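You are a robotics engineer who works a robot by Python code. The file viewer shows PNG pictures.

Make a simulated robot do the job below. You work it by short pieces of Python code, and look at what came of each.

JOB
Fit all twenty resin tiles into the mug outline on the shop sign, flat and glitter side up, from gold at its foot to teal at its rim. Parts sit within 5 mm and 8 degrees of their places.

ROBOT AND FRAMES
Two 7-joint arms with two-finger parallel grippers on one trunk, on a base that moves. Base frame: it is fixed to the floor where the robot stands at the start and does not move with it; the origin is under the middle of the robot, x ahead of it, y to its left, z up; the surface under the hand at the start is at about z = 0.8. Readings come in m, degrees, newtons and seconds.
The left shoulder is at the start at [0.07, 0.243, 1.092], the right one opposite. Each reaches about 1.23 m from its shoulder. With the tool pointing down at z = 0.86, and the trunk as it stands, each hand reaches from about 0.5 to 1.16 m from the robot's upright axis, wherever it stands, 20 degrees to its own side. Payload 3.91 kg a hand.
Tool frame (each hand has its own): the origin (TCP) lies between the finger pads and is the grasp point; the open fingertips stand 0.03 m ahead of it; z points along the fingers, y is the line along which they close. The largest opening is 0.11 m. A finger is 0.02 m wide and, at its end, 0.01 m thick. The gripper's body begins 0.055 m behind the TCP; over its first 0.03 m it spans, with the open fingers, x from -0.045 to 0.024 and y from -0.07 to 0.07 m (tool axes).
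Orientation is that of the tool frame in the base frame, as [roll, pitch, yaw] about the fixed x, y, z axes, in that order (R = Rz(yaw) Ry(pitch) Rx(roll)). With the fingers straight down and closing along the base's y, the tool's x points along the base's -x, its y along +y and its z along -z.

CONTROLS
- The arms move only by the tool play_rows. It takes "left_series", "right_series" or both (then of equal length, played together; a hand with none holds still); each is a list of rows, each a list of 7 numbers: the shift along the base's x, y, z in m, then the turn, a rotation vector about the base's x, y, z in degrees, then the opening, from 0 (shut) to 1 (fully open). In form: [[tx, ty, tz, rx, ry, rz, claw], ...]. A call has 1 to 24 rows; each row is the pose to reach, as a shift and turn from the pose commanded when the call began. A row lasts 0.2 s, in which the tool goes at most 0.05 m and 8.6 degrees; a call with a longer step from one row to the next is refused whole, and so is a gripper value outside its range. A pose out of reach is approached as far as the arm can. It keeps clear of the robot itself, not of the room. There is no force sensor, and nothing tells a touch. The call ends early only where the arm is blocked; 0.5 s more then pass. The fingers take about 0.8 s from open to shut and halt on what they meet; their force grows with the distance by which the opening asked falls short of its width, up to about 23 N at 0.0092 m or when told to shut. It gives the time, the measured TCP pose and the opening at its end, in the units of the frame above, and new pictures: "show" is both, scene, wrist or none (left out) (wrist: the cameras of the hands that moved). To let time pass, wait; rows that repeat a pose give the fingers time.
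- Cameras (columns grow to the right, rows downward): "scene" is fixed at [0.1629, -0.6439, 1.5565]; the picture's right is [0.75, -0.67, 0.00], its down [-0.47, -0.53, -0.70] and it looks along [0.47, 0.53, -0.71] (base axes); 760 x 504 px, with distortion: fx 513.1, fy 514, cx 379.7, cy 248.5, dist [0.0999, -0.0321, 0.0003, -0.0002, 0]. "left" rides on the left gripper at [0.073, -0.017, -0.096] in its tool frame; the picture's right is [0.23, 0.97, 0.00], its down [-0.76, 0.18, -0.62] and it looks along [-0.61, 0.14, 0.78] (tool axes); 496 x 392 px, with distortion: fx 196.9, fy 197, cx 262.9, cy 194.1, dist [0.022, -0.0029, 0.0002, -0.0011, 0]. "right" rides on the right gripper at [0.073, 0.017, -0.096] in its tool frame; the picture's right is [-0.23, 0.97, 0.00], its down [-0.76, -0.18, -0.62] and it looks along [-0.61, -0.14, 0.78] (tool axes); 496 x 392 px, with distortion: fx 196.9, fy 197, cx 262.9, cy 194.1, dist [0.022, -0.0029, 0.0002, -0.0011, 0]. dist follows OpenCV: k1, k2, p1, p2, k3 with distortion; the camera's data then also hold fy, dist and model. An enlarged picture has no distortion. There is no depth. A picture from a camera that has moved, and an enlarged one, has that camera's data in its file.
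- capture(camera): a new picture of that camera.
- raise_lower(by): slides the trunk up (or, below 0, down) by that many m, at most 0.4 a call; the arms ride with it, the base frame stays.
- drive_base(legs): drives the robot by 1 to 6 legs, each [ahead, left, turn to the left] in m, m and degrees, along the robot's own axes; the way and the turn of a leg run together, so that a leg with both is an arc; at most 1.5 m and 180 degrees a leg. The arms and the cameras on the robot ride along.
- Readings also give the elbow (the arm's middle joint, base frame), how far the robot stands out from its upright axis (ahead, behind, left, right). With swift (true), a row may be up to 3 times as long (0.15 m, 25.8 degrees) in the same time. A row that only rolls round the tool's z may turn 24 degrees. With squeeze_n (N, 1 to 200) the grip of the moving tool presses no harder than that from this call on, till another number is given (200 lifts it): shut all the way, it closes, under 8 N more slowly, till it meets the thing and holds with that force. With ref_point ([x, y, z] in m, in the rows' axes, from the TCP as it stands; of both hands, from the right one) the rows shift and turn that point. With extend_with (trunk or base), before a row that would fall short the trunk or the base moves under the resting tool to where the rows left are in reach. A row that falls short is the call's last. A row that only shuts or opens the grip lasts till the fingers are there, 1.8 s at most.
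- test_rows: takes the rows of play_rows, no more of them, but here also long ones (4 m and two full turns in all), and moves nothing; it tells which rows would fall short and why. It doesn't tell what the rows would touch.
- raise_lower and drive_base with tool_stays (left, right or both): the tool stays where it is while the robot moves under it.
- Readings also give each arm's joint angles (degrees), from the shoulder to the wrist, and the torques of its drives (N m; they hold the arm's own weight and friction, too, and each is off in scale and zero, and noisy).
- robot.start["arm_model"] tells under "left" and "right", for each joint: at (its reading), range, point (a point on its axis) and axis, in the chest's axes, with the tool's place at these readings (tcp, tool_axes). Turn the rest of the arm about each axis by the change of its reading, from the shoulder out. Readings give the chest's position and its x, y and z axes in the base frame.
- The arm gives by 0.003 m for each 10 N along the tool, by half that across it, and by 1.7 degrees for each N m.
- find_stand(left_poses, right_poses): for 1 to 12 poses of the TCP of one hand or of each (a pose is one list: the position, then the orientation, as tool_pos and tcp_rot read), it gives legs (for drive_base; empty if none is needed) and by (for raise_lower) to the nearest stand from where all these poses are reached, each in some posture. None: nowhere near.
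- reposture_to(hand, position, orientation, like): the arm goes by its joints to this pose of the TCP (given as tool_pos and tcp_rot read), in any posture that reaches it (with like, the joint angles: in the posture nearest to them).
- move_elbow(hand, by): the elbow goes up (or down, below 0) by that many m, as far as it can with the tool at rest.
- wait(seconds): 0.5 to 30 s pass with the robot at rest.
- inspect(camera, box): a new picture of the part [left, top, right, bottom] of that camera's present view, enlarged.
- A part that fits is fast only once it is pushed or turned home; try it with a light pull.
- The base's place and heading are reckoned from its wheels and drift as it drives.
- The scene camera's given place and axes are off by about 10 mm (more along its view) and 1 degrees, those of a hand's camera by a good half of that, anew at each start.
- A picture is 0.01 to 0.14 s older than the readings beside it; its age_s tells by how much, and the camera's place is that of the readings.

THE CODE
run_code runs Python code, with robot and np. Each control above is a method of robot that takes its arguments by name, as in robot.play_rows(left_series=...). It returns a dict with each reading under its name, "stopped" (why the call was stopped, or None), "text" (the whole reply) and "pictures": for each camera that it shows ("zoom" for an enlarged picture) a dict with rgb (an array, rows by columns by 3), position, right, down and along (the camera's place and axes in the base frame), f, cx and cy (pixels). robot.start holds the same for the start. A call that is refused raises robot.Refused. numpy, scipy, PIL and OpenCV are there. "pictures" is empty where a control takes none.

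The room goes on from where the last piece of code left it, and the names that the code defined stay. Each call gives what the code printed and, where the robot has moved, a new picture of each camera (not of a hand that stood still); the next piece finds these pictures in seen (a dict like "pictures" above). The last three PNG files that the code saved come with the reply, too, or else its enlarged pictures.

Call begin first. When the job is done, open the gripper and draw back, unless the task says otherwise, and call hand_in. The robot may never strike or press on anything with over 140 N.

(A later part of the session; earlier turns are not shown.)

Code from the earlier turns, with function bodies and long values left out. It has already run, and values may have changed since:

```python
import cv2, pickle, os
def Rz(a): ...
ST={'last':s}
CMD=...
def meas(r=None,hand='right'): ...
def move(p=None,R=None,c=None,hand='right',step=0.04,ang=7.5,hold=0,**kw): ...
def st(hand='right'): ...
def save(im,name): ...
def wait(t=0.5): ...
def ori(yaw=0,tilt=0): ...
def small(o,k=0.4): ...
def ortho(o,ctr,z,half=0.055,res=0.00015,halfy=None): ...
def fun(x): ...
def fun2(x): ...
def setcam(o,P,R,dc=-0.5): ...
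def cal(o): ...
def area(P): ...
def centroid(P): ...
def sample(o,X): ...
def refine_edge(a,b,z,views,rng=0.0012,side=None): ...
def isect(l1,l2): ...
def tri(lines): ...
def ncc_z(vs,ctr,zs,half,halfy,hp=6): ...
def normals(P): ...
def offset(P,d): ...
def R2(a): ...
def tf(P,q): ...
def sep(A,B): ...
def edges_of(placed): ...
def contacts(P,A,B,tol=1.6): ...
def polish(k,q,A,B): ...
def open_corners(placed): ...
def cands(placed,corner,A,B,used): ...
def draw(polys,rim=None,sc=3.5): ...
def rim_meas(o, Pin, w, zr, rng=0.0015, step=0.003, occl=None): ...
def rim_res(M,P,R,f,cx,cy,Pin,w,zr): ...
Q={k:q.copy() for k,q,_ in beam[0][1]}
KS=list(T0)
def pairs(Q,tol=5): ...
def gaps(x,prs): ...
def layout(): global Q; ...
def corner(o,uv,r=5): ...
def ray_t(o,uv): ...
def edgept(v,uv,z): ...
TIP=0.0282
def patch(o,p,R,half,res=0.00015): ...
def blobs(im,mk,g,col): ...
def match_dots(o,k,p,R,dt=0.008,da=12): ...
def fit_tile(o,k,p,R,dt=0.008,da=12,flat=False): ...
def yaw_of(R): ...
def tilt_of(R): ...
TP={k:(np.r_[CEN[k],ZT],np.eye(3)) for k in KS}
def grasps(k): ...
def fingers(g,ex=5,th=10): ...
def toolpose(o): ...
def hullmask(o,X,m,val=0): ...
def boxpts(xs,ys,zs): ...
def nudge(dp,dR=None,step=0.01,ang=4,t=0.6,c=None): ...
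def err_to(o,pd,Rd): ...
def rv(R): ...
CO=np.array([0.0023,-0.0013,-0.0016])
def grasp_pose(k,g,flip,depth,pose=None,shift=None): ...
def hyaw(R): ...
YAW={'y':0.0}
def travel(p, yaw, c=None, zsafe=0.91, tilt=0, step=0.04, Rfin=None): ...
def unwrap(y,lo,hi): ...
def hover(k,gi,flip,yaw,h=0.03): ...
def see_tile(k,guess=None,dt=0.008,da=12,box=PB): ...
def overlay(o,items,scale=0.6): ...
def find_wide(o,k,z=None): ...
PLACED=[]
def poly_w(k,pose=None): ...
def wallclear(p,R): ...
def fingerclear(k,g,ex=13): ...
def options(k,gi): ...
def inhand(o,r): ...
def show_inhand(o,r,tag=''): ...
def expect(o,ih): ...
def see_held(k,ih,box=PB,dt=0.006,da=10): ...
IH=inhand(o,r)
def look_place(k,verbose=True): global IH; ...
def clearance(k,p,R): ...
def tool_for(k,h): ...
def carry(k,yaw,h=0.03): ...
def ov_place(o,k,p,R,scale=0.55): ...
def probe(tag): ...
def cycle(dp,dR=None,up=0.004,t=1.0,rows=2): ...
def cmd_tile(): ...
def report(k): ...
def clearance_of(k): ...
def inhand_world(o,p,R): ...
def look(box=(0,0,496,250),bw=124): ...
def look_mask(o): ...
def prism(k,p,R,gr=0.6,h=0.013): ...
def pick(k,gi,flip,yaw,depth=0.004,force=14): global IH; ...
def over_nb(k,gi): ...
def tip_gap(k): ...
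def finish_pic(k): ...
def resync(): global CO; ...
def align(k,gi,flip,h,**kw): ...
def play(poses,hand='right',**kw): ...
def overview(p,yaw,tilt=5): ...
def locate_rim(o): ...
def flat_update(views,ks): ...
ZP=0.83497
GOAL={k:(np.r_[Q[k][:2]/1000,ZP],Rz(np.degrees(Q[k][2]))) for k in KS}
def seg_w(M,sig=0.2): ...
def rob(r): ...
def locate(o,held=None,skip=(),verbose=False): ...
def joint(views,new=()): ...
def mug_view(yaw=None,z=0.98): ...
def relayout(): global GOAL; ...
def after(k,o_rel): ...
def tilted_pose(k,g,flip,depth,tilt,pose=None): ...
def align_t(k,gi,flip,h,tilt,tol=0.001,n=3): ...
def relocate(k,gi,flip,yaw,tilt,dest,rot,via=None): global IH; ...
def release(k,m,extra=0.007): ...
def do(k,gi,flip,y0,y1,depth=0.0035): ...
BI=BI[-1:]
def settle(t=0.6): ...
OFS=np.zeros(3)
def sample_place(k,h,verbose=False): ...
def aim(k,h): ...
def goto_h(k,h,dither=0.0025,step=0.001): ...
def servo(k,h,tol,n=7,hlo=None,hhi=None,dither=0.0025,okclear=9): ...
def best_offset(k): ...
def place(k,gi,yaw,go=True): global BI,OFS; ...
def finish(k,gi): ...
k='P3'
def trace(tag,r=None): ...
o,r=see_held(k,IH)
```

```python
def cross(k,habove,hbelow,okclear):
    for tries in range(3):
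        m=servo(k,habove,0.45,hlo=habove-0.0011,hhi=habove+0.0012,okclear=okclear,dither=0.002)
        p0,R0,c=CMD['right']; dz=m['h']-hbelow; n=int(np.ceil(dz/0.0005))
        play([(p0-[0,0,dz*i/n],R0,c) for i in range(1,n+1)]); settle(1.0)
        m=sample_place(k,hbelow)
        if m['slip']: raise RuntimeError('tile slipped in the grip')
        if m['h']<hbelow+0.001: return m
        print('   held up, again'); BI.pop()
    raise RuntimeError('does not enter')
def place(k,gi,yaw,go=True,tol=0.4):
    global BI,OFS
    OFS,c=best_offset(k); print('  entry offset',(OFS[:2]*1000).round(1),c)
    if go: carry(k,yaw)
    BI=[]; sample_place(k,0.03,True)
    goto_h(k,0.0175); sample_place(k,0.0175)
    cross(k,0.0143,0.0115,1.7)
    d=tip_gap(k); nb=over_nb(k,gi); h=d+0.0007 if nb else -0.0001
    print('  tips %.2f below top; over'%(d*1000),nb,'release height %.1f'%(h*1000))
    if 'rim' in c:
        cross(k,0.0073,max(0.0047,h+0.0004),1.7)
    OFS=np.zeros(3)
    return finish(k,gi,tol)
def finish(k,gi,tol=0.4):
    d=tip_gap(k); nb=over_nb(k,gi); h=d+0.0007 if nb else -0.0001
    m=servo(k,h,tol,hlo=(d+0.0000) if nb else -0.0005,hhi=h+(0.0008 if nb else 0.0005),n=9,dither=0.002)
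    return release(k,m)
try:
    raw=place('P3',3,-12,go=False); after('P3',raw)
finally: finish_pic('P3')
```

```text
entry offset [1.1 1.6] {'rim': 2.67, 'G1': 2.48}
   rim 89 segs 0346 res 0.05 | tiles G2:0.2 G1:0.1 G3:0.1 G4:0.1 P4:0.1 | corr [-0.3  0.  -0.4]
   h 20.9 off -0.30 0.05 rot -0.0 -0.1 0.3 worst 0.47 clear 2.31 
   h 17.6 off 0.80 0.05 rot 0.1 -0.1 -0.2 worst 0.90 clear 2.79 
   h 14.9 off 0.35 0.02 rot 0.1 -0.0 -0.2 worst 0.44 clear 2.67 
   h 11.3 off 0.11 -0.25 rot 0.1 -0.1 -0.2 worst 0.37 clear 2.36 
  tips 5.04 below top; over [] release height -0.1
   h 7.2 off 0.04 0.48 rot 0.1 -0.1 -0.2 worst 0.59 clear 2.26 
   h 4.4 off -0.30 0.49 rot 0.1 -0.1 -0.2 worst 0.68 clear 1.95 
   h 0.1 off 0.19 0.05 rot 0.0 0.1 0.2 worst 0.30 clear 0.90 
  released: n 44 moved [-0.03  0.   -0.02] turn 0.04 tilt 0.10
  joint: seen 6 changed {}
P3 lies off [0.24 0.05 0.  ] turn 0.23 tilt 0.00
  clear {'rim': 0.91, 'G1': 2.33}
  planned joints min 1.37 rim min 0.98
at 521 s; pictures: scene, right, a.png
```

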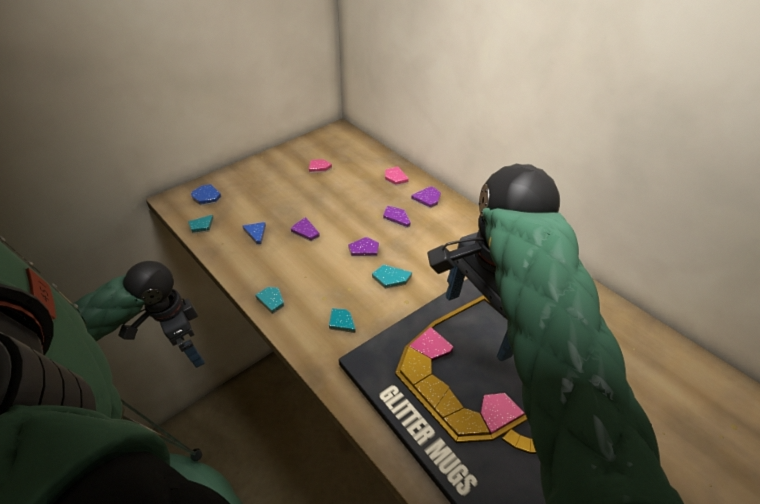

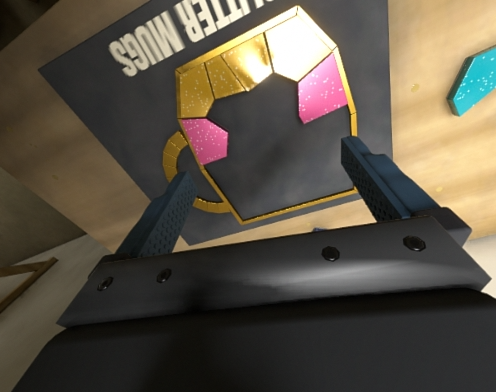

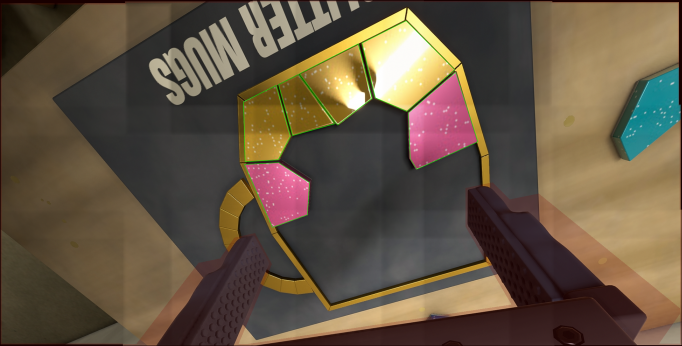

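```python
try: relocate('P2',1,1,-18,-15,(0.76,-0.16),0)
except Exception as e:
    save(small(ST['o'],0.5),'a.png'); raise
options('P2',1); options('P2',2)
```

```text
t 527.5 pos [0.87   0.0797 0.8709] rot [-179.8, 14.9, 162.2] w 0.0808 err [ 0.097  -0.86   -0.2606] [-0.15  0.15  0.12] q [95.3, 15.0, -102.3, 84.3, -99.2, 79.1, -91.2] elb [0.6009, -0.3469, 1.1473] chest [0.0076, 0.0013, 1.1028] base [-0.0016, -0.0025, 0.1]
 align 1 n 39 0.05 tile-map [-1.2  0.2  1.2] err [-0.31 -0.89  0.49] [ 0.24 -0.2  -0.09]
 align 1 n 39 0.05 tile-map [-0.1  0.4 -0.5] err [ 0.53  0.73 -0.25] [ 0.14 -0.19 -0.07]
 shut w 0.0542 54.9 tilt 0.04936489602413797
 lifted slip 0.018280998509183487 z 0.8336714779346236
 above table 6.281570618852372 0.3001858668185854
 at table 0.02283518500256765
P2 now at [ 0.7606 -0.1616  0.8131] -0.5801812018106312 tilt 0.02288102866285757
P2 1 flip 0 pick [ 0.761 -0.162  0.838] [-199.] place [-199.] wall (88, 456) fing (np.float64(42.6), 'U2')
P2 1 flip 1 pick [ 0.761 -0.162  0.838] [-19.] place [-19.] wall (120, 462) fing (np.float64(42.6), 'U2')
P2 2 flip 0 pick [ 0.758 -0.16   0.838] [-106.] place [-107.] wall (112, 438) fing (np.float64(34.2), 'T2')
P2 2 flip 1 pick [ 0.758 -0.16   0.838] [-286.   74.] place [-287.] wall (107, 474) fing (np.float64(34.2), 'T2')
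at 550 s; pictures: scene, right, a.png
```

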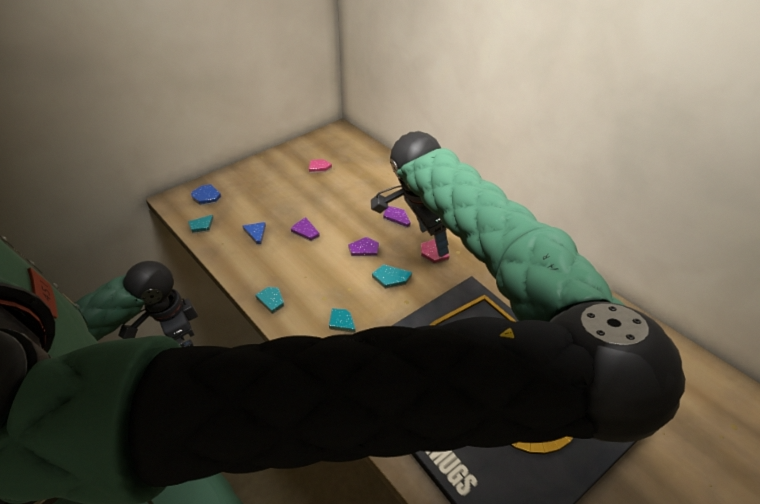

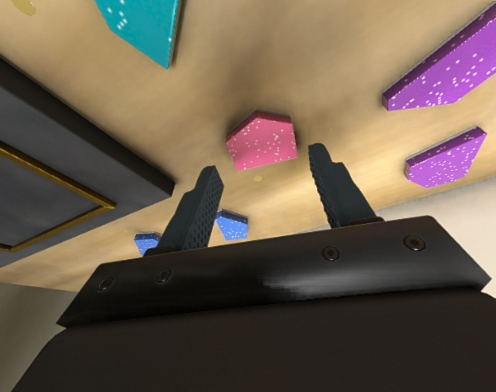

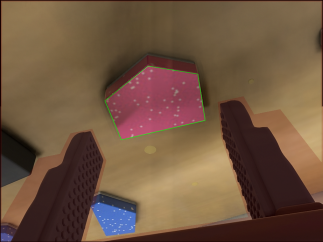

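```python
do('P2',1,1,-19,-19,depth=0.0026)
```

```text
t 553.1 pos [ 0.7604 -0.1622  0.8712] rot [-180.0, 0.1, 161.4] w 0.0813 err [-0.1291 -0.3729 -0.9214] [-0.03 -0.09 -0.05] q [97.5, 42.2, -103.7, 105.3, -87.1, 80.1, -99.2] elb [0.4933, -0.5796, 1.1485] chest [0.006, -0.001, 1.1005] base [-0.0016, -0.0025, 0.1]
 align 1 n 39 0.06 tile-map [1.  0.9 0.2] tilt 0.13 err [-0.34 -0.48  0.04] [-0.1   0.01 -0.02]
 align 1 n 39 0.08 tile-map [ 1.8  1.9 -0.5] tilt 0.11 err [ 0.63  0.2  -0.11] [-0.18  0.02 -0.02]
 shut n 36 e 0.08 in tool [ 0.34  0.02 25.41] depth 2.79 yaw 162.39 tilt xy [0.26 0.25] w 0.054
 lifted n 36 e 0.09 in tool [ 0.34  0.02 25.42] depth 2.78 yaw 162.39 tilt xy [0.22 0.24] w 0.054
  entry offset [ 0.8 -1.3] {'G2': 2.97, 'G4': 2.62, 'P4': 2.6}
t 565.9 pos [ 0.5667 -0.3787  0.8915] rot [179.7, -0.3, 161.0] w 0.054 err [1.0715 0.08   1.1115] [0.09 0.05 0.09] q [103.6, 75.2, -107.1, 129.6, -89.7, 84.7, -107.1] elb [0.2373, -0.7557, 1.1299] chest [0.0038, -0.0034, 1.0987] base [-0.0016, -0.0025, 0.1]
   rim 106 segs 0124 res 0.10 | tiles G2:0.1 G1:0.1 G3:0.1 G4:0.1 P4:0.1 P3:0.1 | corr [-0.2  0.9  0.3]
   h 30.3 off -0.43 1.62 rot -0.0 0.1 0.1 worst 1.71 clear 1.20 
   h 18.1 off 0.07 -0.84 rot -0.1 0.1 0.0 worst 0.86 clear 2.59 
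   h 14.1 off 0.30 -0.02 rot -0.0 0.1 0.1 worst 0.33 clear 2.55 
   h 11.0 off -0.44 0.22 rot -0.0 0.1 0.0 worst 0.51 clear 2.23 
  tips 3.05 below top; over ['P4'] release height 3.7
   h 3.8 off 0.41 -0.73 rot -0.0 0.0 0.1 worst 0.86 clear 2.19 
   h 3.7 off 0.19 0.42 rot -0.1 0.1 0.0 worst 0.48 clear 1.15 
   h 3.7 off -0.15 0.45 rot -0.1 0.0 0.0 worst 0.50 clear 1.06 
   h 3.8 off -0.35 0.12 rot -0.0 0.0 0.0 worst 0.38 clear 1.14 
  released: n 39 moved [-0.21 -2.75  0.67] turn -0.01 tilt 0.14
  joint: seen 7 changed {'G2': 0.58, 'G4': 0.26, 'P4': 3.17, 'P2': 0.44}
P2 lies off [-0.5  -3.04  0.  ] turn 0.08 tilt 0.00
  clear {'G2': 3.09, 'G3': 3.07, 'G4': 1.18, 'P4': 1.85}
  planned joints min -0.02 rim min 0.90
at 590 s; pictures: scene, right, a.png
```

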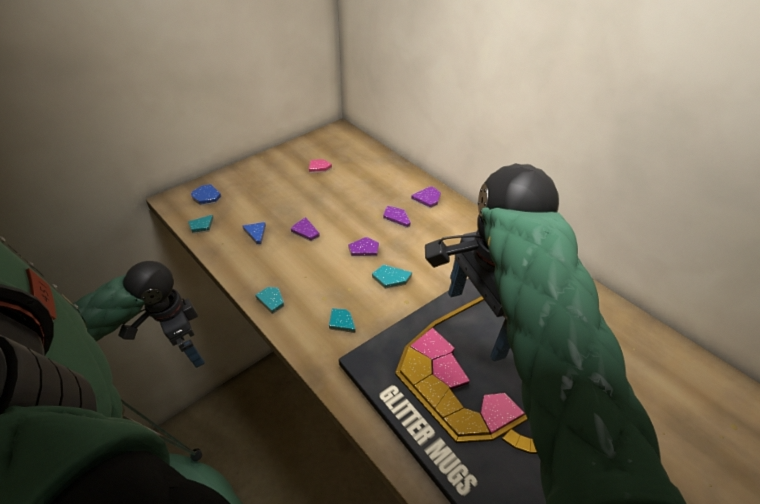

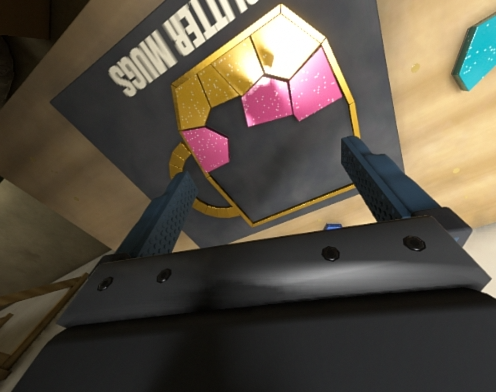

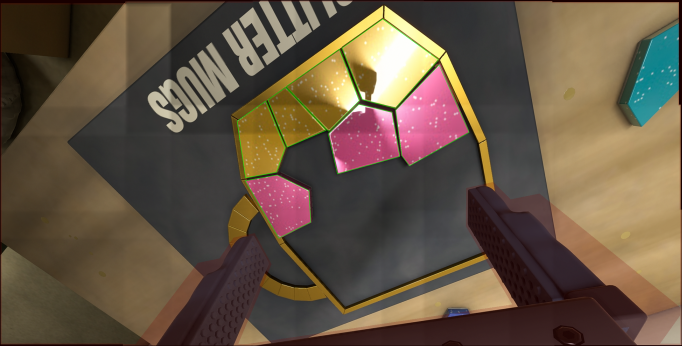

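```python
NOM={k:(np.r_[Q[k][:2]/1000,ZP],Rz(np.degrees(Q[k][2]))) for k in KS}
def audit(views,update=True,ks=None):
    out={}
    for m in (ks or PLACED):
        est=[]
        for o in views:
            d=TP[m][0]-o['position']
            if d@o['along']<0.04: continue
            r=fit_tile(o,m,*TP[m],0.006,8)
            if r and r['n']>=10: est.append(np.r_[r['p'],yaw_of(r['R']@NOM[m][1].T),tilt_of(r['R']),r['n']])
        if not est: print(m,'not seen'); continue
        est=np.array(est); e=np.average(est,0,weights=est[:,5]**2); old=TP[m][0]
        print(m,len(est),'off %.2f %.2f z %.2f turn %.2f tilt %.2f'%(*((e[:3]-NOM[m][0])*1000),e[3],e[4]),'chg %.2f'%(np.linalg.norm(e[:2]-old[:2])*1000),'sd %.2f'%(est[:,:2].std(0).max()*1000))
        if update: TP[m]=(np.r_[e[:2],ZP],Rz(e[3])@NOM[m][1])
oa=mug_view(-90); print(oa['info']); ob=mug_view(-180); print(ob['info'])
audit([oa,ob]); 
t=ortho(ob,(0.56,-0.40),ZP,half=0.075,halfy=0.11,res=0.00022); save(t['rgb'],'a.png')
```

```text
rim 203 segs 0123567 res 0.03 | tiles G2:0.1 G1:0.0 G3:0.1 G4:0.1 P4:0.1 P3:0.1 P2:0.1 | corr [-0.1  0.3  1.7]
rim 184 segs 012467 res 0.04 | tiles G2:0.1 G1:0.1 G3:0.0 G4:0.1 P4:0.1 P3:0.1 P2:0.1 | corr [-0.1  0.2 -0.3]
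G2 2 off -0.02 -0.37 z 0.12 turn 0.18 tilt 0.04 chg 0.05 sd 0.02
G1 2 off -0.39 0.70 z 0.04 turn 0.12 tilt 0.10 chg 0.02 sd 0.03
G3 2 off -0.04 0.56 z 0.03 turn -0.18 tilt 0.09 chg 0.02 sd 0.02
G4 2 off -0.39 -0.64 z 0.19 turn 0.01 tilt 0.09 chg 0.12 sd 0.08
P4 2 off 0.20 -2.36 z 0.01 turn -1.76 tilt 0.27 chg 0.04 sd 0.01
P3 2 off -0.03 0.22 z 0.21 turn 0.22 tilt 0.06 chg 0.11 sd 0.08
P2 2 off -0.61 -3.07 z 0.20 turn 0.07 tilt 0.08 chg 0.09 sd 0.06
at 598 s; pictures: scene, right, a.png
```

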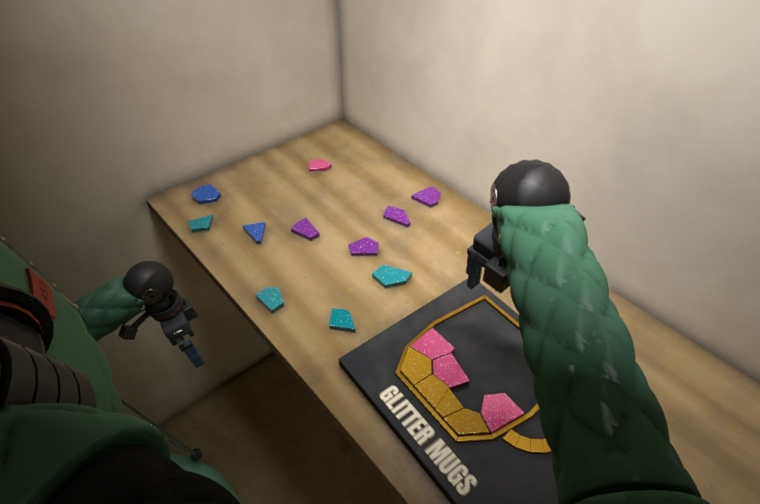

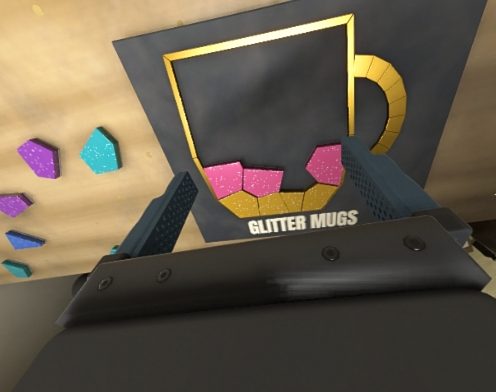

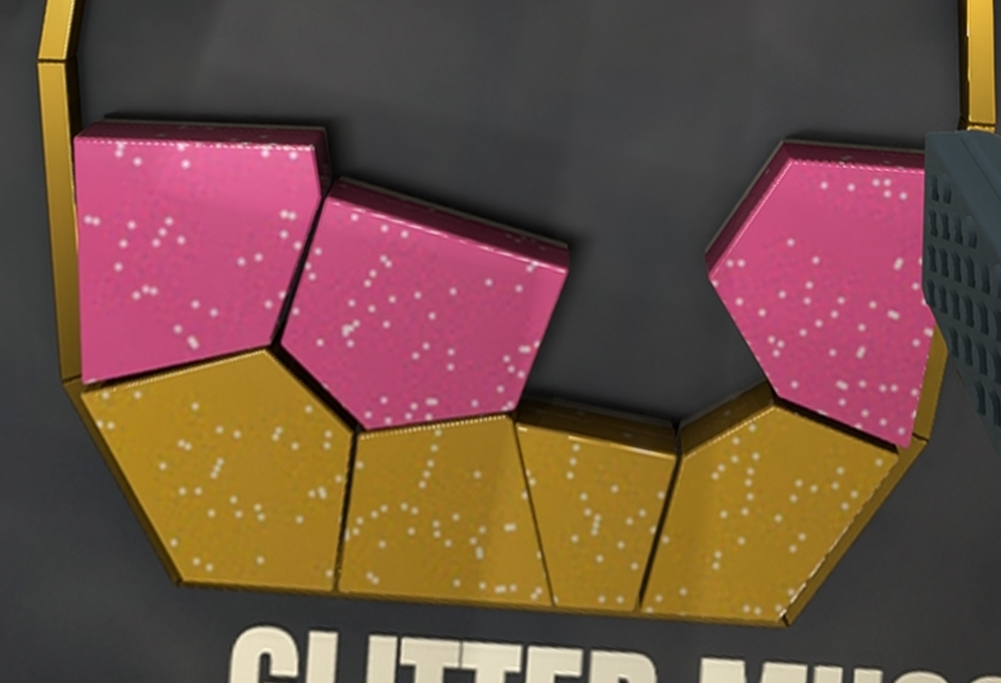

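```python
HIST=[]
def tips_world(o):
    p,R=toolpose(o); return p+R[:,2]*TIP,R
def look_sign(skip=()):
    raw=look(); o=locate(raw,skip=skip); ST['o']=o; HIST.append(raw); del HIST[:-25]
    assert o['good'],o['info']; return o
def tile_now(o,k):
    r=fit_tile(o,k,*TP[k],0.005,6,flat=True)
    return r
k='P4'; yaw=-90
travel(np.r_[TP[k][0][:2],ZP+TIP+0.008]+CO,yaw,c=0.0); settle()
for i,dz in enumerate([0,-0.005,-0.001,-0.0007,-0.0007,-0.0007,-0.0007,-0.0007,-0.0007]):
    if dz: nudge(np.array([0,0,dz]),step=0.001,t=1.0)
    o=look_sign(skip=(k,)); tp,R=tips_world(o); r=tile_now(o,k)
    print('cmd z %.2f'%((CMD['right'][0][2]-TIP-ZP)*1000),'tips',((tp-TP[k][0])*1000).round(2),'tilt',rv(R@ori(yaw).T).round(2),'tile',r and ((r['p']-TP[k][0])*1000).round(2),r and r['n'],ST['last']['right_joint torques'][:4],ST['last']['chest position'][2])
    if i==0: z0=CMD['right'][0][2]-tp[2]
    if tp[2]+z0-CMD['right'][0][2]>0.0011: break
save(small(o,0.35),'a.png')
```

```text
cmd z 8.00 tips [ 0.23 -0.3   7.54] tilt [0.08 0.31 0.26] tile [ 0.04 -0.03  0.  ] 12 [18.35, -7.52, 12.03, 1.81] 1.105
cmd z 3.00 tips [ 0.24 -0.48  2.84] tilt [0.16 0.32 0.26] tile [ 0.07 -0.02  0.  ] 10 [18.72, -9.19, 10.06, 2.48] 1.105
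cmd z 2.00 tips [ 0.39 -0.72  2.2 ] tilt [0.13 0.33 0.25] tile [ 0.06 -0.02  0.  ] 9 [18.64, -6.61, 10.19, 0.52] 1.105
cmd z 1.30 tips [-0.29 -0.29  1.5 ] tilt [0.11 0.29 0.29] tile [-0.   -0.02  0.  ] 7 [18.0, -8.54, 11.47, 1.68] 1.105
cmd z 0.60 tips [-0.15 -0.43  1.08] tilt [0.1  0.29 0.29] tile [ 0.06 -0.05  0.  ] 7 [19.62, -7.72, 11.01, 0.24] 1.105
cmd z -0.10 tips [-0.06 -0.54  1.07] tilt [0.11 0.28 0.29] tile [ 0.15 -0.17  0.  ] 7 [18.01, -6.81, 10.61, 0.48] 1.105
at 611 s; pictures: scene, right, a.png
```

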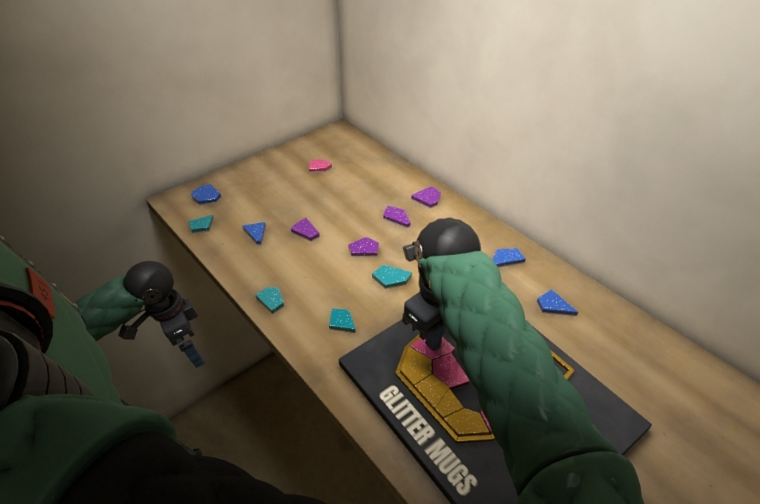

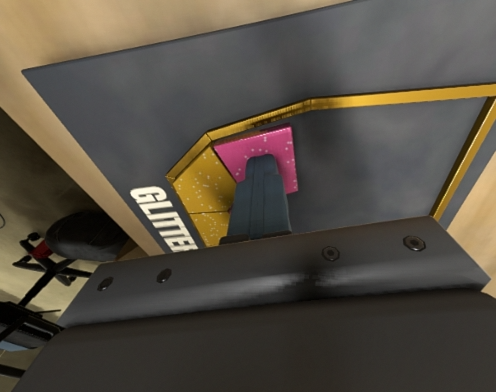

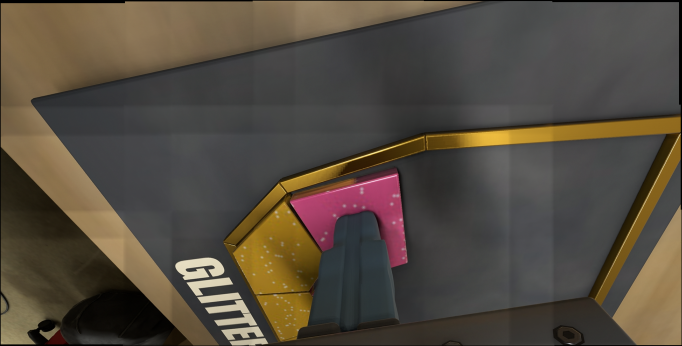

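```python
TIP=0.0292
HAND0=None
def slide_loop(k,goal,n=6,tol=0.3):
    # fingertips rest on the tile; move the hand by the tile's error
    o=ST['o']; r=tile_now(o,k); cur=(r['p'],r['R']) if r else TP[k]
    for it in range(n):
        e=goal[0]-cur[0]; e[2]=0; a=yaw_of(goal[1]@cur[1].T)
        worst=np.linalg.norm(poly_w(k,cur)-poly_w(k,goal),axis=1).max()
        tp,R=tips_world(o)
        print('  tile err',(e[:2]*1000).round(2),'%.2f'%a,'worst %.2f'%worst,'tip z %.2f'%((tp[2]-ZP)*1000),r and r['n'])
        if worst<tol+0.05*it: break
        dR=Rz(a); dp=e+(np.eye(3)-dR)@(cur[0]-tp)*[1,1,0]
        rel=(R.T@(cur[0]-tp),R.T@cur[1])
        nudge(dp*(1 if worst>1 else 0.8),dR,step=0.0005,ang=0.5,t=1.0)
        o=look_sign(skip=(k,)); tp,R=tips_world(o); g=(tp+R@rel[0],Rz(yaw_of(R@rel[1]))); g[0][2]=ZP
        r=fit_tile(o,k,*g,0.004,4,flat=True); cur=(r['p'],r['R']) if r else g
    TP[k]=cur
def lift_off(k):
    nudge(np.array([0,0,0.003]),step=0.0005,t=0.5); nudge(np.array([0,0,0.03]),step=0.006,t=0.5); move(c=0.7); settle(0.8)
    o=look_sign(skip=(k,)); r=fit_tile(o,k,*TP[k],0.005,6)
    print('  after lifting',((r['p']-TP[k][0])*1000).round(2),'tilt %.2f'%tilt_of(r['R'])); TP[k]=(np.r_[r['p'][:2],ZP],Rz(yaw_of(r['R'])))
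    print(k,'vs nominal',((TP[k][0]-NOM[k][0])*1000).round(2),'%.2f'%yaw_of(TP[k][1]@NOM[k][1].T),clearance_of(k))
slide_loop('P4',(NOM['P4'][0]+[-0.0001,0.0,0],NOM['P4'][1]))
lift_off('P4'); finish_pic('P4')
```

```text
tile err [-0.44  2.52] 1.73 worst 3.45 tip z 0.07 7
  tile err [-0.35  0.07] 0.25 worst 0.49 tip z 0.08 7
  tile err [ 0.06 -0.21] -0.34 worst 0.40 tip z 0.12 7
  tile err [ 0.05 -0.09] -0.30 worst 0.28 tip z 0.06 7
  after lifting [-0.01 -0.17 -0.05] tilt 0.10
P4 vs nominal [-0.16 -0.09  0.  ] 0.29 {'rim': 1.05, 'G2': 1.77}
at 622 s; pictures: scene, right, a.png
```

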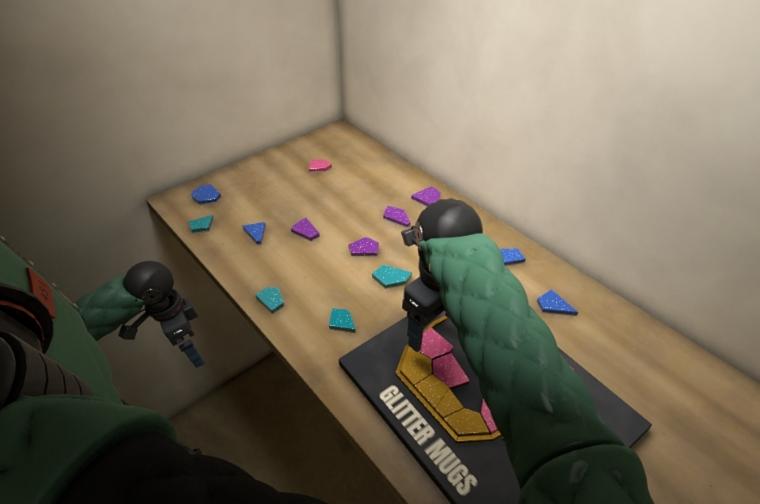

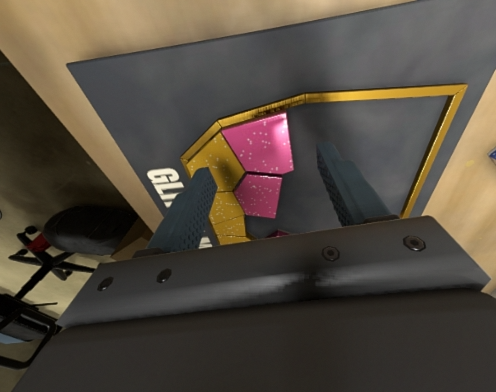

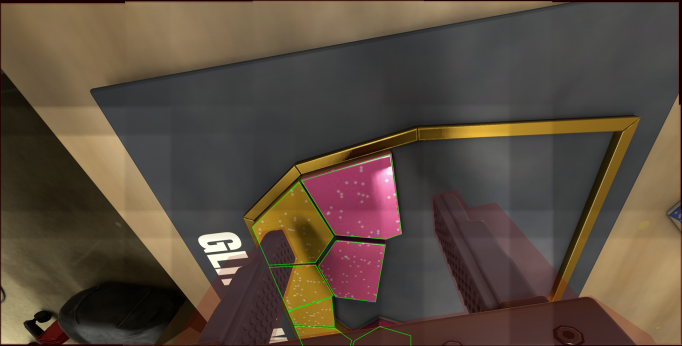

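```python
def slide(k,goal=None,yaw=None):
    goal=goal or NOM[k]; yaw=YAW['y'] if yaw is None else yaw
    travel(np.r_[TP[k][0][:2],ZP+TIP+0.006]+CO,yaw,c=0.0,zsafe=0.895); settle()
    o=look_sign(skip=(k,)); tp,R=tips_world(o)
    e=np.r_[TP[k][0][:2],ZP+0.002]-tp; nudge(e,step=0.002,t=0.9)
    o=look_sign(skip=(k,)); tp,R=tips_world(o)
    nudge(np.array([0,0,ZP-tp[2]-0.001]),step=0.0005,t=1.0)
    o=look_sign(skip=(k,)); tp,R=tips_world(o); assert tp[2]-ZP<0.0005,tp
    slide_loop(k,goal); lift_off(k)
def recheck():
    o1=locate(HIST[-1]); o2=mug_view(); joint([o1,o2]); relayout()
slide('P2',(NOM['P2'][0]+[-0.0002,0,0],NOM['P2'][1]),-20); recheck(); finish_pic('P2')
```

```text
tile err [0.6  2.85] -0.21 worst 3.01 tip z 0.03 16
  tile err [-0.48 -0.67] -0.41 worst 1.03 tip z -0.13 17
  tile err [-0.49 -0.56] -0.37 worst 0.95 tip z -0.13 16
  tile err [0.78 0.38] 0.13 worst 0.95 tip z -0.12 16
  tile err [0.67 0.51] 0.13 worst 0.92 tip z -0.10 16
  tile err [-0.    0.03] 0.14 worst 0.11 tip z -0.11 16
  after lifting [ 0.16  0.01 -0.09] tilt 0.14
P2 vs nominal [-0.03 -0.02  0.  ] -0.16 {'G2': 1.45, 'G4': 2.09, 'P4': 1.4}
  joint: seen 7 changed {'G4': 0.2, 'P4': 0.37}
  planned joints min 1.35 rim min 0.97
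at 648 s; pictures: scene, right, a.png
```

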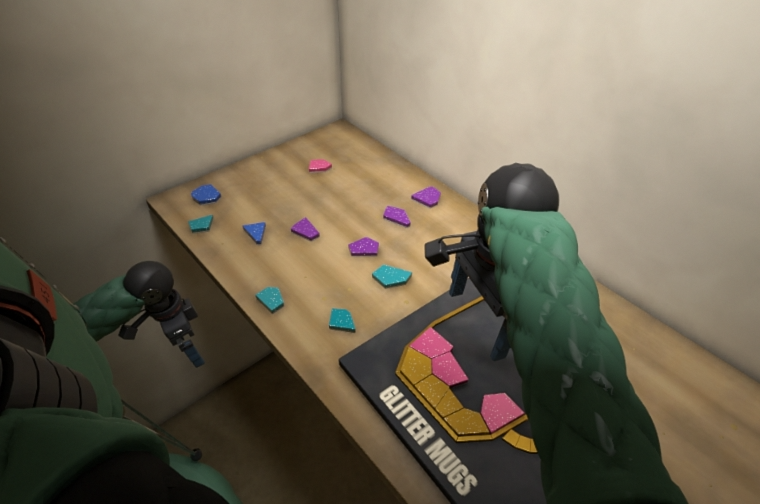

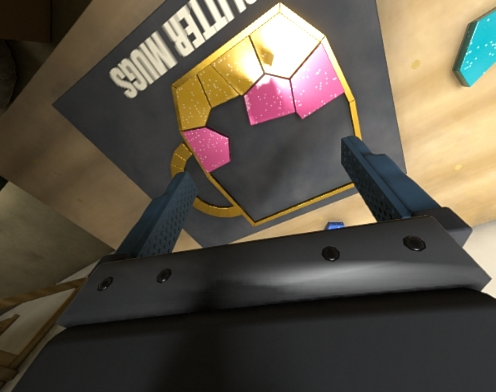

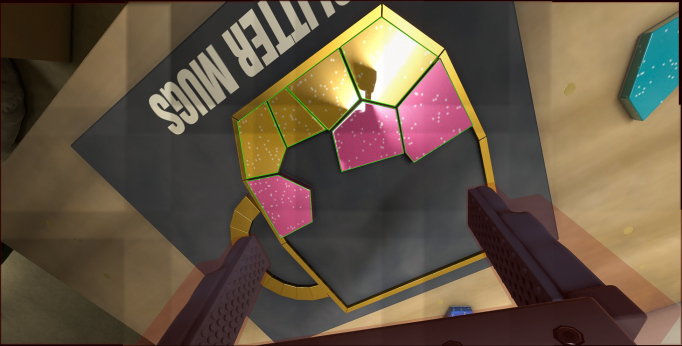

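```python
def finish(k,gi,tol=0.45):
    d=tip_gap(k); nb=over_nb(k,gi); h=d+0.001 if nb else -0.0001
    m=servo(k,h,tol,hlo=(d+0.0004) if nb else -0.0005,hhi=h+(0.0007 if nb else 0.0005),n=9,dither=0.002)
    ST['pre']=m; return release(k,m)
def do(k,gi,flip,y0,y1,depth=None):
    depth=depth or (0.0028 if over_nb(k,gi) else 0.0042)
    try:
        pick(k,gi,flip,y0,depth=depth); raw=place(k,gi,y1); after(k,raw)
    finally:
        finish_pic(k); pickle.dump(dict(TP=TP,PLACED=PLACED,GOAL=GOAL),open('state.pkl','wb'))
do('P1',2,1,-33,-100)
```

```text
t 653.2 pos [0.7648 0.23   0.8736] rot [-179.8, -0.2, 147.0] w 0.0631 err [ 1.4857 -0.9277  0.4786] [-0.06  0.28  0.05] q [97.3, 3.5, -103.4, 81.9, -81.0, 78.3, -70.2] elb [0.6088, -0.2367, 1.1652] chest [0.0066, 0.001, 1.1017] base [-0.0016, -0.0025, 0.1]
 align 1 n 23 0.06 tile-map [0.9 1.  0.3] tilt 0.03 err [-0.02 -0.   -1.01] [ 0.11 -0.18  0.11]
 align 1 n 23 0.05 tile-map [-0.6  0.6  0.6] tilt 0.09 err [ 0.28 -0.39  0.05] [ 0.12 -0.33 -0.4 ]
 shut n 23 e 0.07 in tool [-0.16 -1.03 25.66] depth 3.54 yaw 147.35 tilt xy [ 0.17 -0.14] w 0.0366
 lifted n 23 e 0.07 in tool [-0.15 -1.03 25.66] depth 3.54 yaw 147.35 tilt xy [ 0.19 -0.16] w 0.0366
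  entry offset [0.9 0. ] {'G1': 2.33, 'G3': 2.51, 'G4': 1.15, 'P3': 1.17, 'P2': 1.18}
t 670.8 pos [ 0.5582 -0.43    0.8922] rot [-179.6, -0.2, 80.1] w 0.0366 err [ 1.2159 -0.069   1.5776] [ 0.05  0.23 -0.15] q [111.8, 80.1, -115.7, 128.5, -89.5, 84.5, -32.7] elb [0.1929, -0.7696, 1.1344] chest [0.0024, -0.004, 1.1012] base [-0.0016, -0.0025, 0.1]
   rim 109 segs 2367 res 0.09 | tiles G2:0.1 G3:0.1 G4:0.1 P3:0.2 P2:0.1 | corr [-0.1  1.4  0. ]
   h 31.3 off 0.06 -0.35 rot 0.2 0.2 -0.1 worst 0.38 clear 0.85 
   h 17.7 off 0.14 0.02 rot -0.1 -0.1 -0.0 worst 0.16 clear 1.09 
   h 13.8 off -0.11 0.04 rot -0.1 -0.1 -0.0 worst 0.14 clear 1.04 
   h 11.3 off -0.36 0.04 rot -0.1 -0.1 -0.0 worst 0.38 clear 0.79 
  tips 3.80 below top; over ['G3'] release height 4.5
   h 4.4 off -0.21 0.03 rot -0.1 -0.1 -0.0 worst 0.22 clear 0.06 
  released: n 23 moved [ 0.27 -0.35  0.04] turn 0.36 tilt 0.04
  joint: seen 8 changed {}
P1 lies off [ 0.04 -0.34  0.  ] turn 0.34 tilt 0.00
  clear {'G1': 1.41, 'G3': 1.59, 'G4': 0.21, 'P3': 1.18, 'P2': 1.8}
  planned joints min 1.35 rim min 0.97
at 688 s; pictures: scene, right, a.png
```

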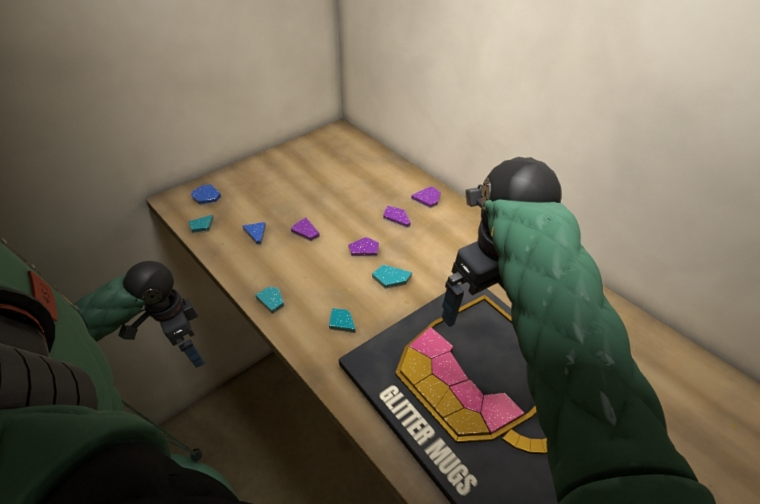

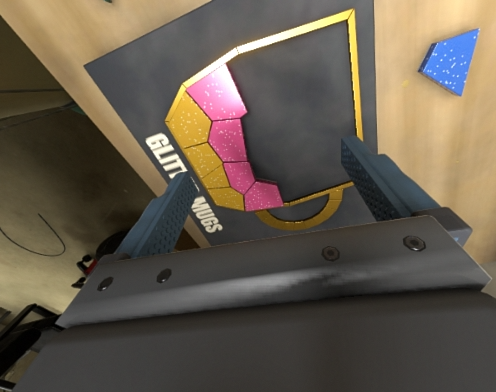

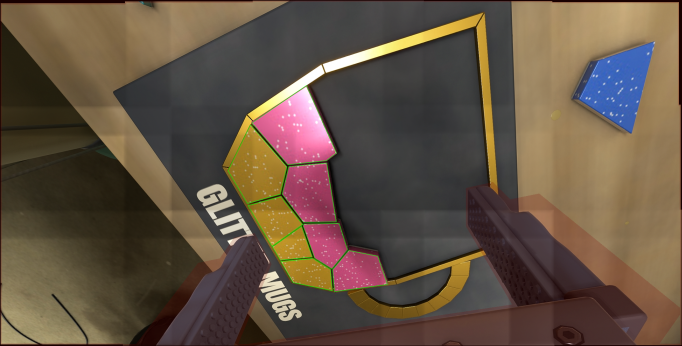

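```python
for kk,gi_ in (('U3',2),('U2',1),('U2',0),('U1',1),('U1',3),('U4',1),('U4',0)): options(kk,gi_)
```

```text
U3 2 flip 0 pick [0.608 0.06  0.839] [9.] place [-9.] wall (283, 240) fing (np.float64(46.1), 'U4')
U3 2 flip 1 pick [0.608 0.06  0.839] [-171.] place [-189.] wall (232, 243) fing (np.float64(46.1), 'U4')
U2 1 flip 0 pick [ 0.781 -0.029  0.839] [-247.] place [-99.] wall (88, 336) fing (np.float64(29.2), 'U1')
U2 1 flip 1 pick [ 0.781 -0.029  0.839] [-67.] place [-279.] wall (81, 297) fing (np.float64(29.2), 'U1')
U2 0 flip 0 pick [ 0.783 -0.034  0.839] [-251.] place [-104.] wall (86, 346) fing (np.float64(27.3), 'U1')
U2 0 flip 1 pick [ 0.783 -0.034  0.839] [-71.] place [-284.] wall (80, 302) fing (np.float64(27.3), 'U1')
U1 1 flip 0 pick [ 0.876 -0.031  0.839] [-187.] place [-108.] wall (-31, 332) fing (np.float64(63.0), 'U2')
U1 1 flip 1 pick [ 0.876 -0.031  0.839] [-7.] place [-288.] wall (18, 334) fing (np.float64(63.0), 'U2')
U1 3 flip 0 pick [ 0.88  -0.032  0.839] [-5.] place [-287.] wall (15, 336) fing (np.float64(71.8), 'U2')
U1 3 flip 1 pick [ 0.88  -0.032  0.839] [-185.] place [-107.] wall (-35, 334) fing (np.float64(71.8), 'U2')
U4 1 flip 0 pick [ 0.666 -0.059  0.839] [-220.] place [-0.] wall (201, 351) fing (np.float64(23.6), 'T2')
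U4 1 flip 1 pick [ 0.666 -0.059  0.839] [-40.] place [-180.] wall (199, 339) fing (np.float64(23.6), 'T2')
U4 0 flip 0 pick [ 0.661 -0.06   0.839] [66.] place [-74.] wall (201, 367) fing (np.float64(51.9), 'T2')
U4 0 flip 1 pick [ 0.661 -0.06   0.839] [-114.] place [-254.] wall (207, 343) fing (np.float64(51.9), 'T2')
at 688 s; pictures: none, as the robot has not moved
```

```python
do('U3',2,0,9,-9)
```

```text
t 693.3 pos [0.6098 0.0582 0.8739] rot [180.0, 0.0, -171.1] w 0.0843 err [ 1.7196 -1.5014  0.7786] [0.   0.   0.16] q [100.9, 23.5, -105.8, 116.1, -86.0, 75.5, -98.0] elb [0.5727, -0.4238, 1.1924] chest [0.0057, 0.0, 1.1028] base [-0.0016, -0.0025, 0.1]
 align 1 n 31 0.06 tile-map [-0.3 -0.4  0. ] tilt 0.1 err [ 0.67  0.24 -0.26] [ 0.06 -0.19 -0.04]
 align 1 n 31 0.07 tile-map [ 0.4 -0.1  0.2] tilt 0.18 err [-0.51  0.31  0.09] [-0.03 -0.21 -0.04]
 shut n 31 e 0.07 in tool [ 6.26  3.77 24.55] depth 4.65 yaw -171.57 tilt xy [-0.07 -0.4 ] w 0.0585
 lifted n 31 e 0.10 in tool [ 6.27  3.77 24.54] depth 4.66 yaw -171.58 tilt xy [-0.09 -0.44] w 0.0585
  entry offset [ 0.8 -1.8] {'rim': 2.72, 'P4': 2.55}
t 707.3 pos [ 0.6299 -0.3316  0.8893] rot [-179.3, -0.3, 171.3] w 0.0585 err [ 0.9746  0.8448 -0.2464] [-0.19  0.42  0.13] q [106.3, 64.9, -111.5, 122.9, -88.1, 81.5, -114.6] elb [0.325, -0.719, 1.1625] chest [0.0048, -0.0033, 1.1024] base [-0.0016, -0.0025, 0.1]
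   rim 104 segs 0367 res 0.08 | tiles G2:0.2 G1:0.1 G3:0.1 G4:0.1 P3:0.1 P4:0.2 P2:0.1 P1:0.1 | corr [-0.1  0.5 -0.2]
   h 30.1 off -0.51 2.44 rot -0.3 0.4 0.0 worst 2.49 clear 0.39 
   h 17.6 off -0.22 -1.05 rot 0.1 -0.3 0.0 worst 1.08 clear 2.31 
   h 14.4 off -0.28 0.15 rot 0.1 -0.3 0.0 worst 0.33 clear 2.26 
   h 11.7 off 0.02 -0.33 rot 0.1 -0.3 0.0 worst 0.34 clear 2.56 
  tips 4.86 below top; over [] release height -0.1
   h 7.3 off -0.64 0.02 rot -0.2 0.1 0.0 worst 0.65 clear 1.90 
   h 5.0 off 0.18 0.20 rot -0.2 0.1 0.0 worst 0.28 clear 2.48 
   h 0.1 off 0.41 -0.24 rot -0.2 0.0 0.0 worst 0.48 clear 1.23 
   h 0.2 off 0.10 -0.07 rot 0.2 -0.2 0.0 worst 0.14 clear 1.11 
  released: n 31 moved [ 0.09 -0.14 -0.06] turn -0.06 tilt 0.08
  joint: seen 9 changed {}
U3 lies off [ 0.17 -0.22  0.  ] turn -0.01 tilt 0.00
  clear {'rim': 1.26, 'P4': 1.94}
  planned joints min 1.40 rim min 0.95
at 732 s; pictures: scene, right, a.png
```

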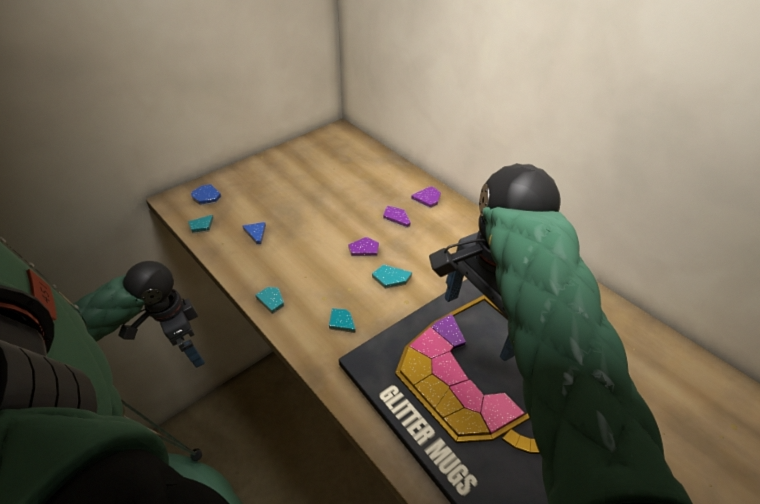

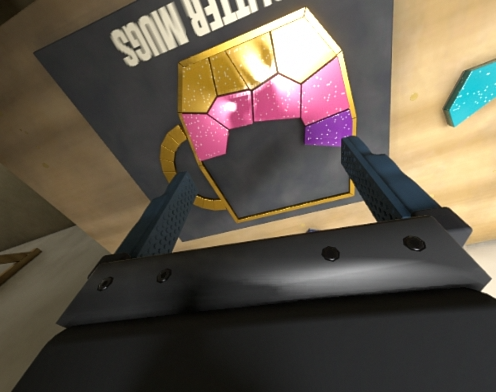

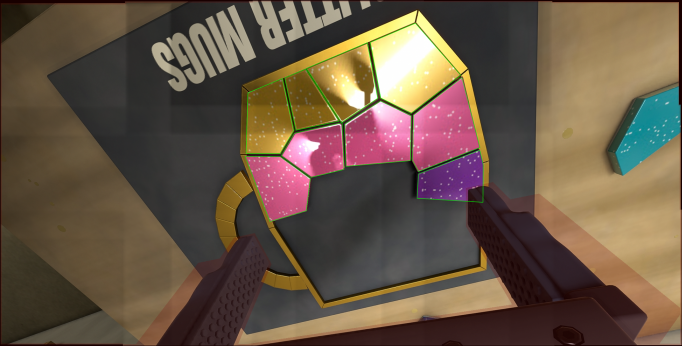

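```python
do('U2',0,0,-251,-104)
```

```text
t 741.1 pos [ 0.7846 -0.034   0.8735] rot [179.8, 0.2, -70.7] w 0.0642 err [1.2345 0.4396 0.3786] [0.12 0.25 0.24] q [108.0, 25.5, -118.0, 98.0, -75.8, 68.5, 136.5] elb [0.5572, -0.4471, 1.2435] chest [0.0066, -0.0019, 1.1027] base [-0.0016, -0.0025, 0.1]
 align 1 n 40 0.04 tile-map [ 0.  -0.2 -0.1] tilt 0.06 err [ 0.08  0.26 -0.08] [0.32 0.14 0.26]
 align 1 n 40 0.06 tile-map [-0.7 -1.1 -0.1] tilt 0.01 err [0.23 0.04 0.29] [0.36 0.1  0.26]
 shut n 40 e 0.06 in tool [-4.88  2.26 26.35] depth 2.85 yaw -70.91 tilt xy [-0.   -0.37] w 0.0392
 lifted n 40 e 0.06 in tool [-4.9   2.25 26.39] depth 2.81 yaw -70.91 tilt xy [ 0.03 -0.35] w 0.0392
  entry offset [0.6 1.9] {'rim': 1.85, 'P3': 2.18}
t 756.7 pos [ 0.6201 -0.4717  0.8916] rot [-179.6, -0.1, 76.5] w 0.0392 err [ 0.0413 -0.9046  0.22  ] [0.08 0.03 0.3 ] q [114.0, 77.1, -118.9, 119.0, -88.0, 82.8, -35.9] elb [0.2155, -0.7636, 1.1452] chest [0.0045, -0.0036, 1.1019] base [-0.0016, -0.0025, 0.1]
   rim 43 segs 67 res 0.12 | tiles G2:0.1 G1:0.1 G3:0.2 G4:0.1 P3:0.1 P2:0.1 P1:0.1 | corr [-0.4  1.   0.4]
   h 30.0 off -0.49 -2.93 rot 0.2 -0.1 0.2 worst 3.03 clear -1.16 
   h 17.7 off 0.37 1.21 rot 0.2 -0.1 0.2 worst 1.32 clear 2.54 
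   h 14.7 off -0.39 0.19 rot -0.1 0.3 -0.3 worst 0.65 clear 1.60 
   h 14.5 off 0.38 0.02 rot -0.2 0.3 -0.3 worst 0.59 clear 2.05 
   h 12.1 off 0.37 -0.12 rot -0.2 0.3 -0.3 worst 0.62 clear 1.91 
  tips 3.20 below top; over ['P3'] release height 3.9
   h 7.5 off -0.43 0.35 rot 0.3 0.0 0.2 worst 0.66 clear 1.81 
   h 4.7 off 0.10 -0.36 rot 0.3 0.0 0.2 worst 0.45 clear 1.47 
   h 4.4 off -0.44 0.21 rot 0.0 -0.3 0.1 worst 0.59 clear -0.06 
   h 4.6 off -0.12 -0.25 rot 0.0 -0.3 0.1 worst 0.34 clear -0.45 
  released: n 40 moved [-0.43  0.52  0.06] turn -0.03 tilt 0.14
  joint: seen 10 changed {}
U2 lies off [-0.57  0.25  0.  ] turn 0.11 tilt 0.00
  clear {'rim': -0.04, 'P3': 1.22}
  planned joints min 1.32 rim min 0.95
at 783 s; pictures: scene, right, a.png
```

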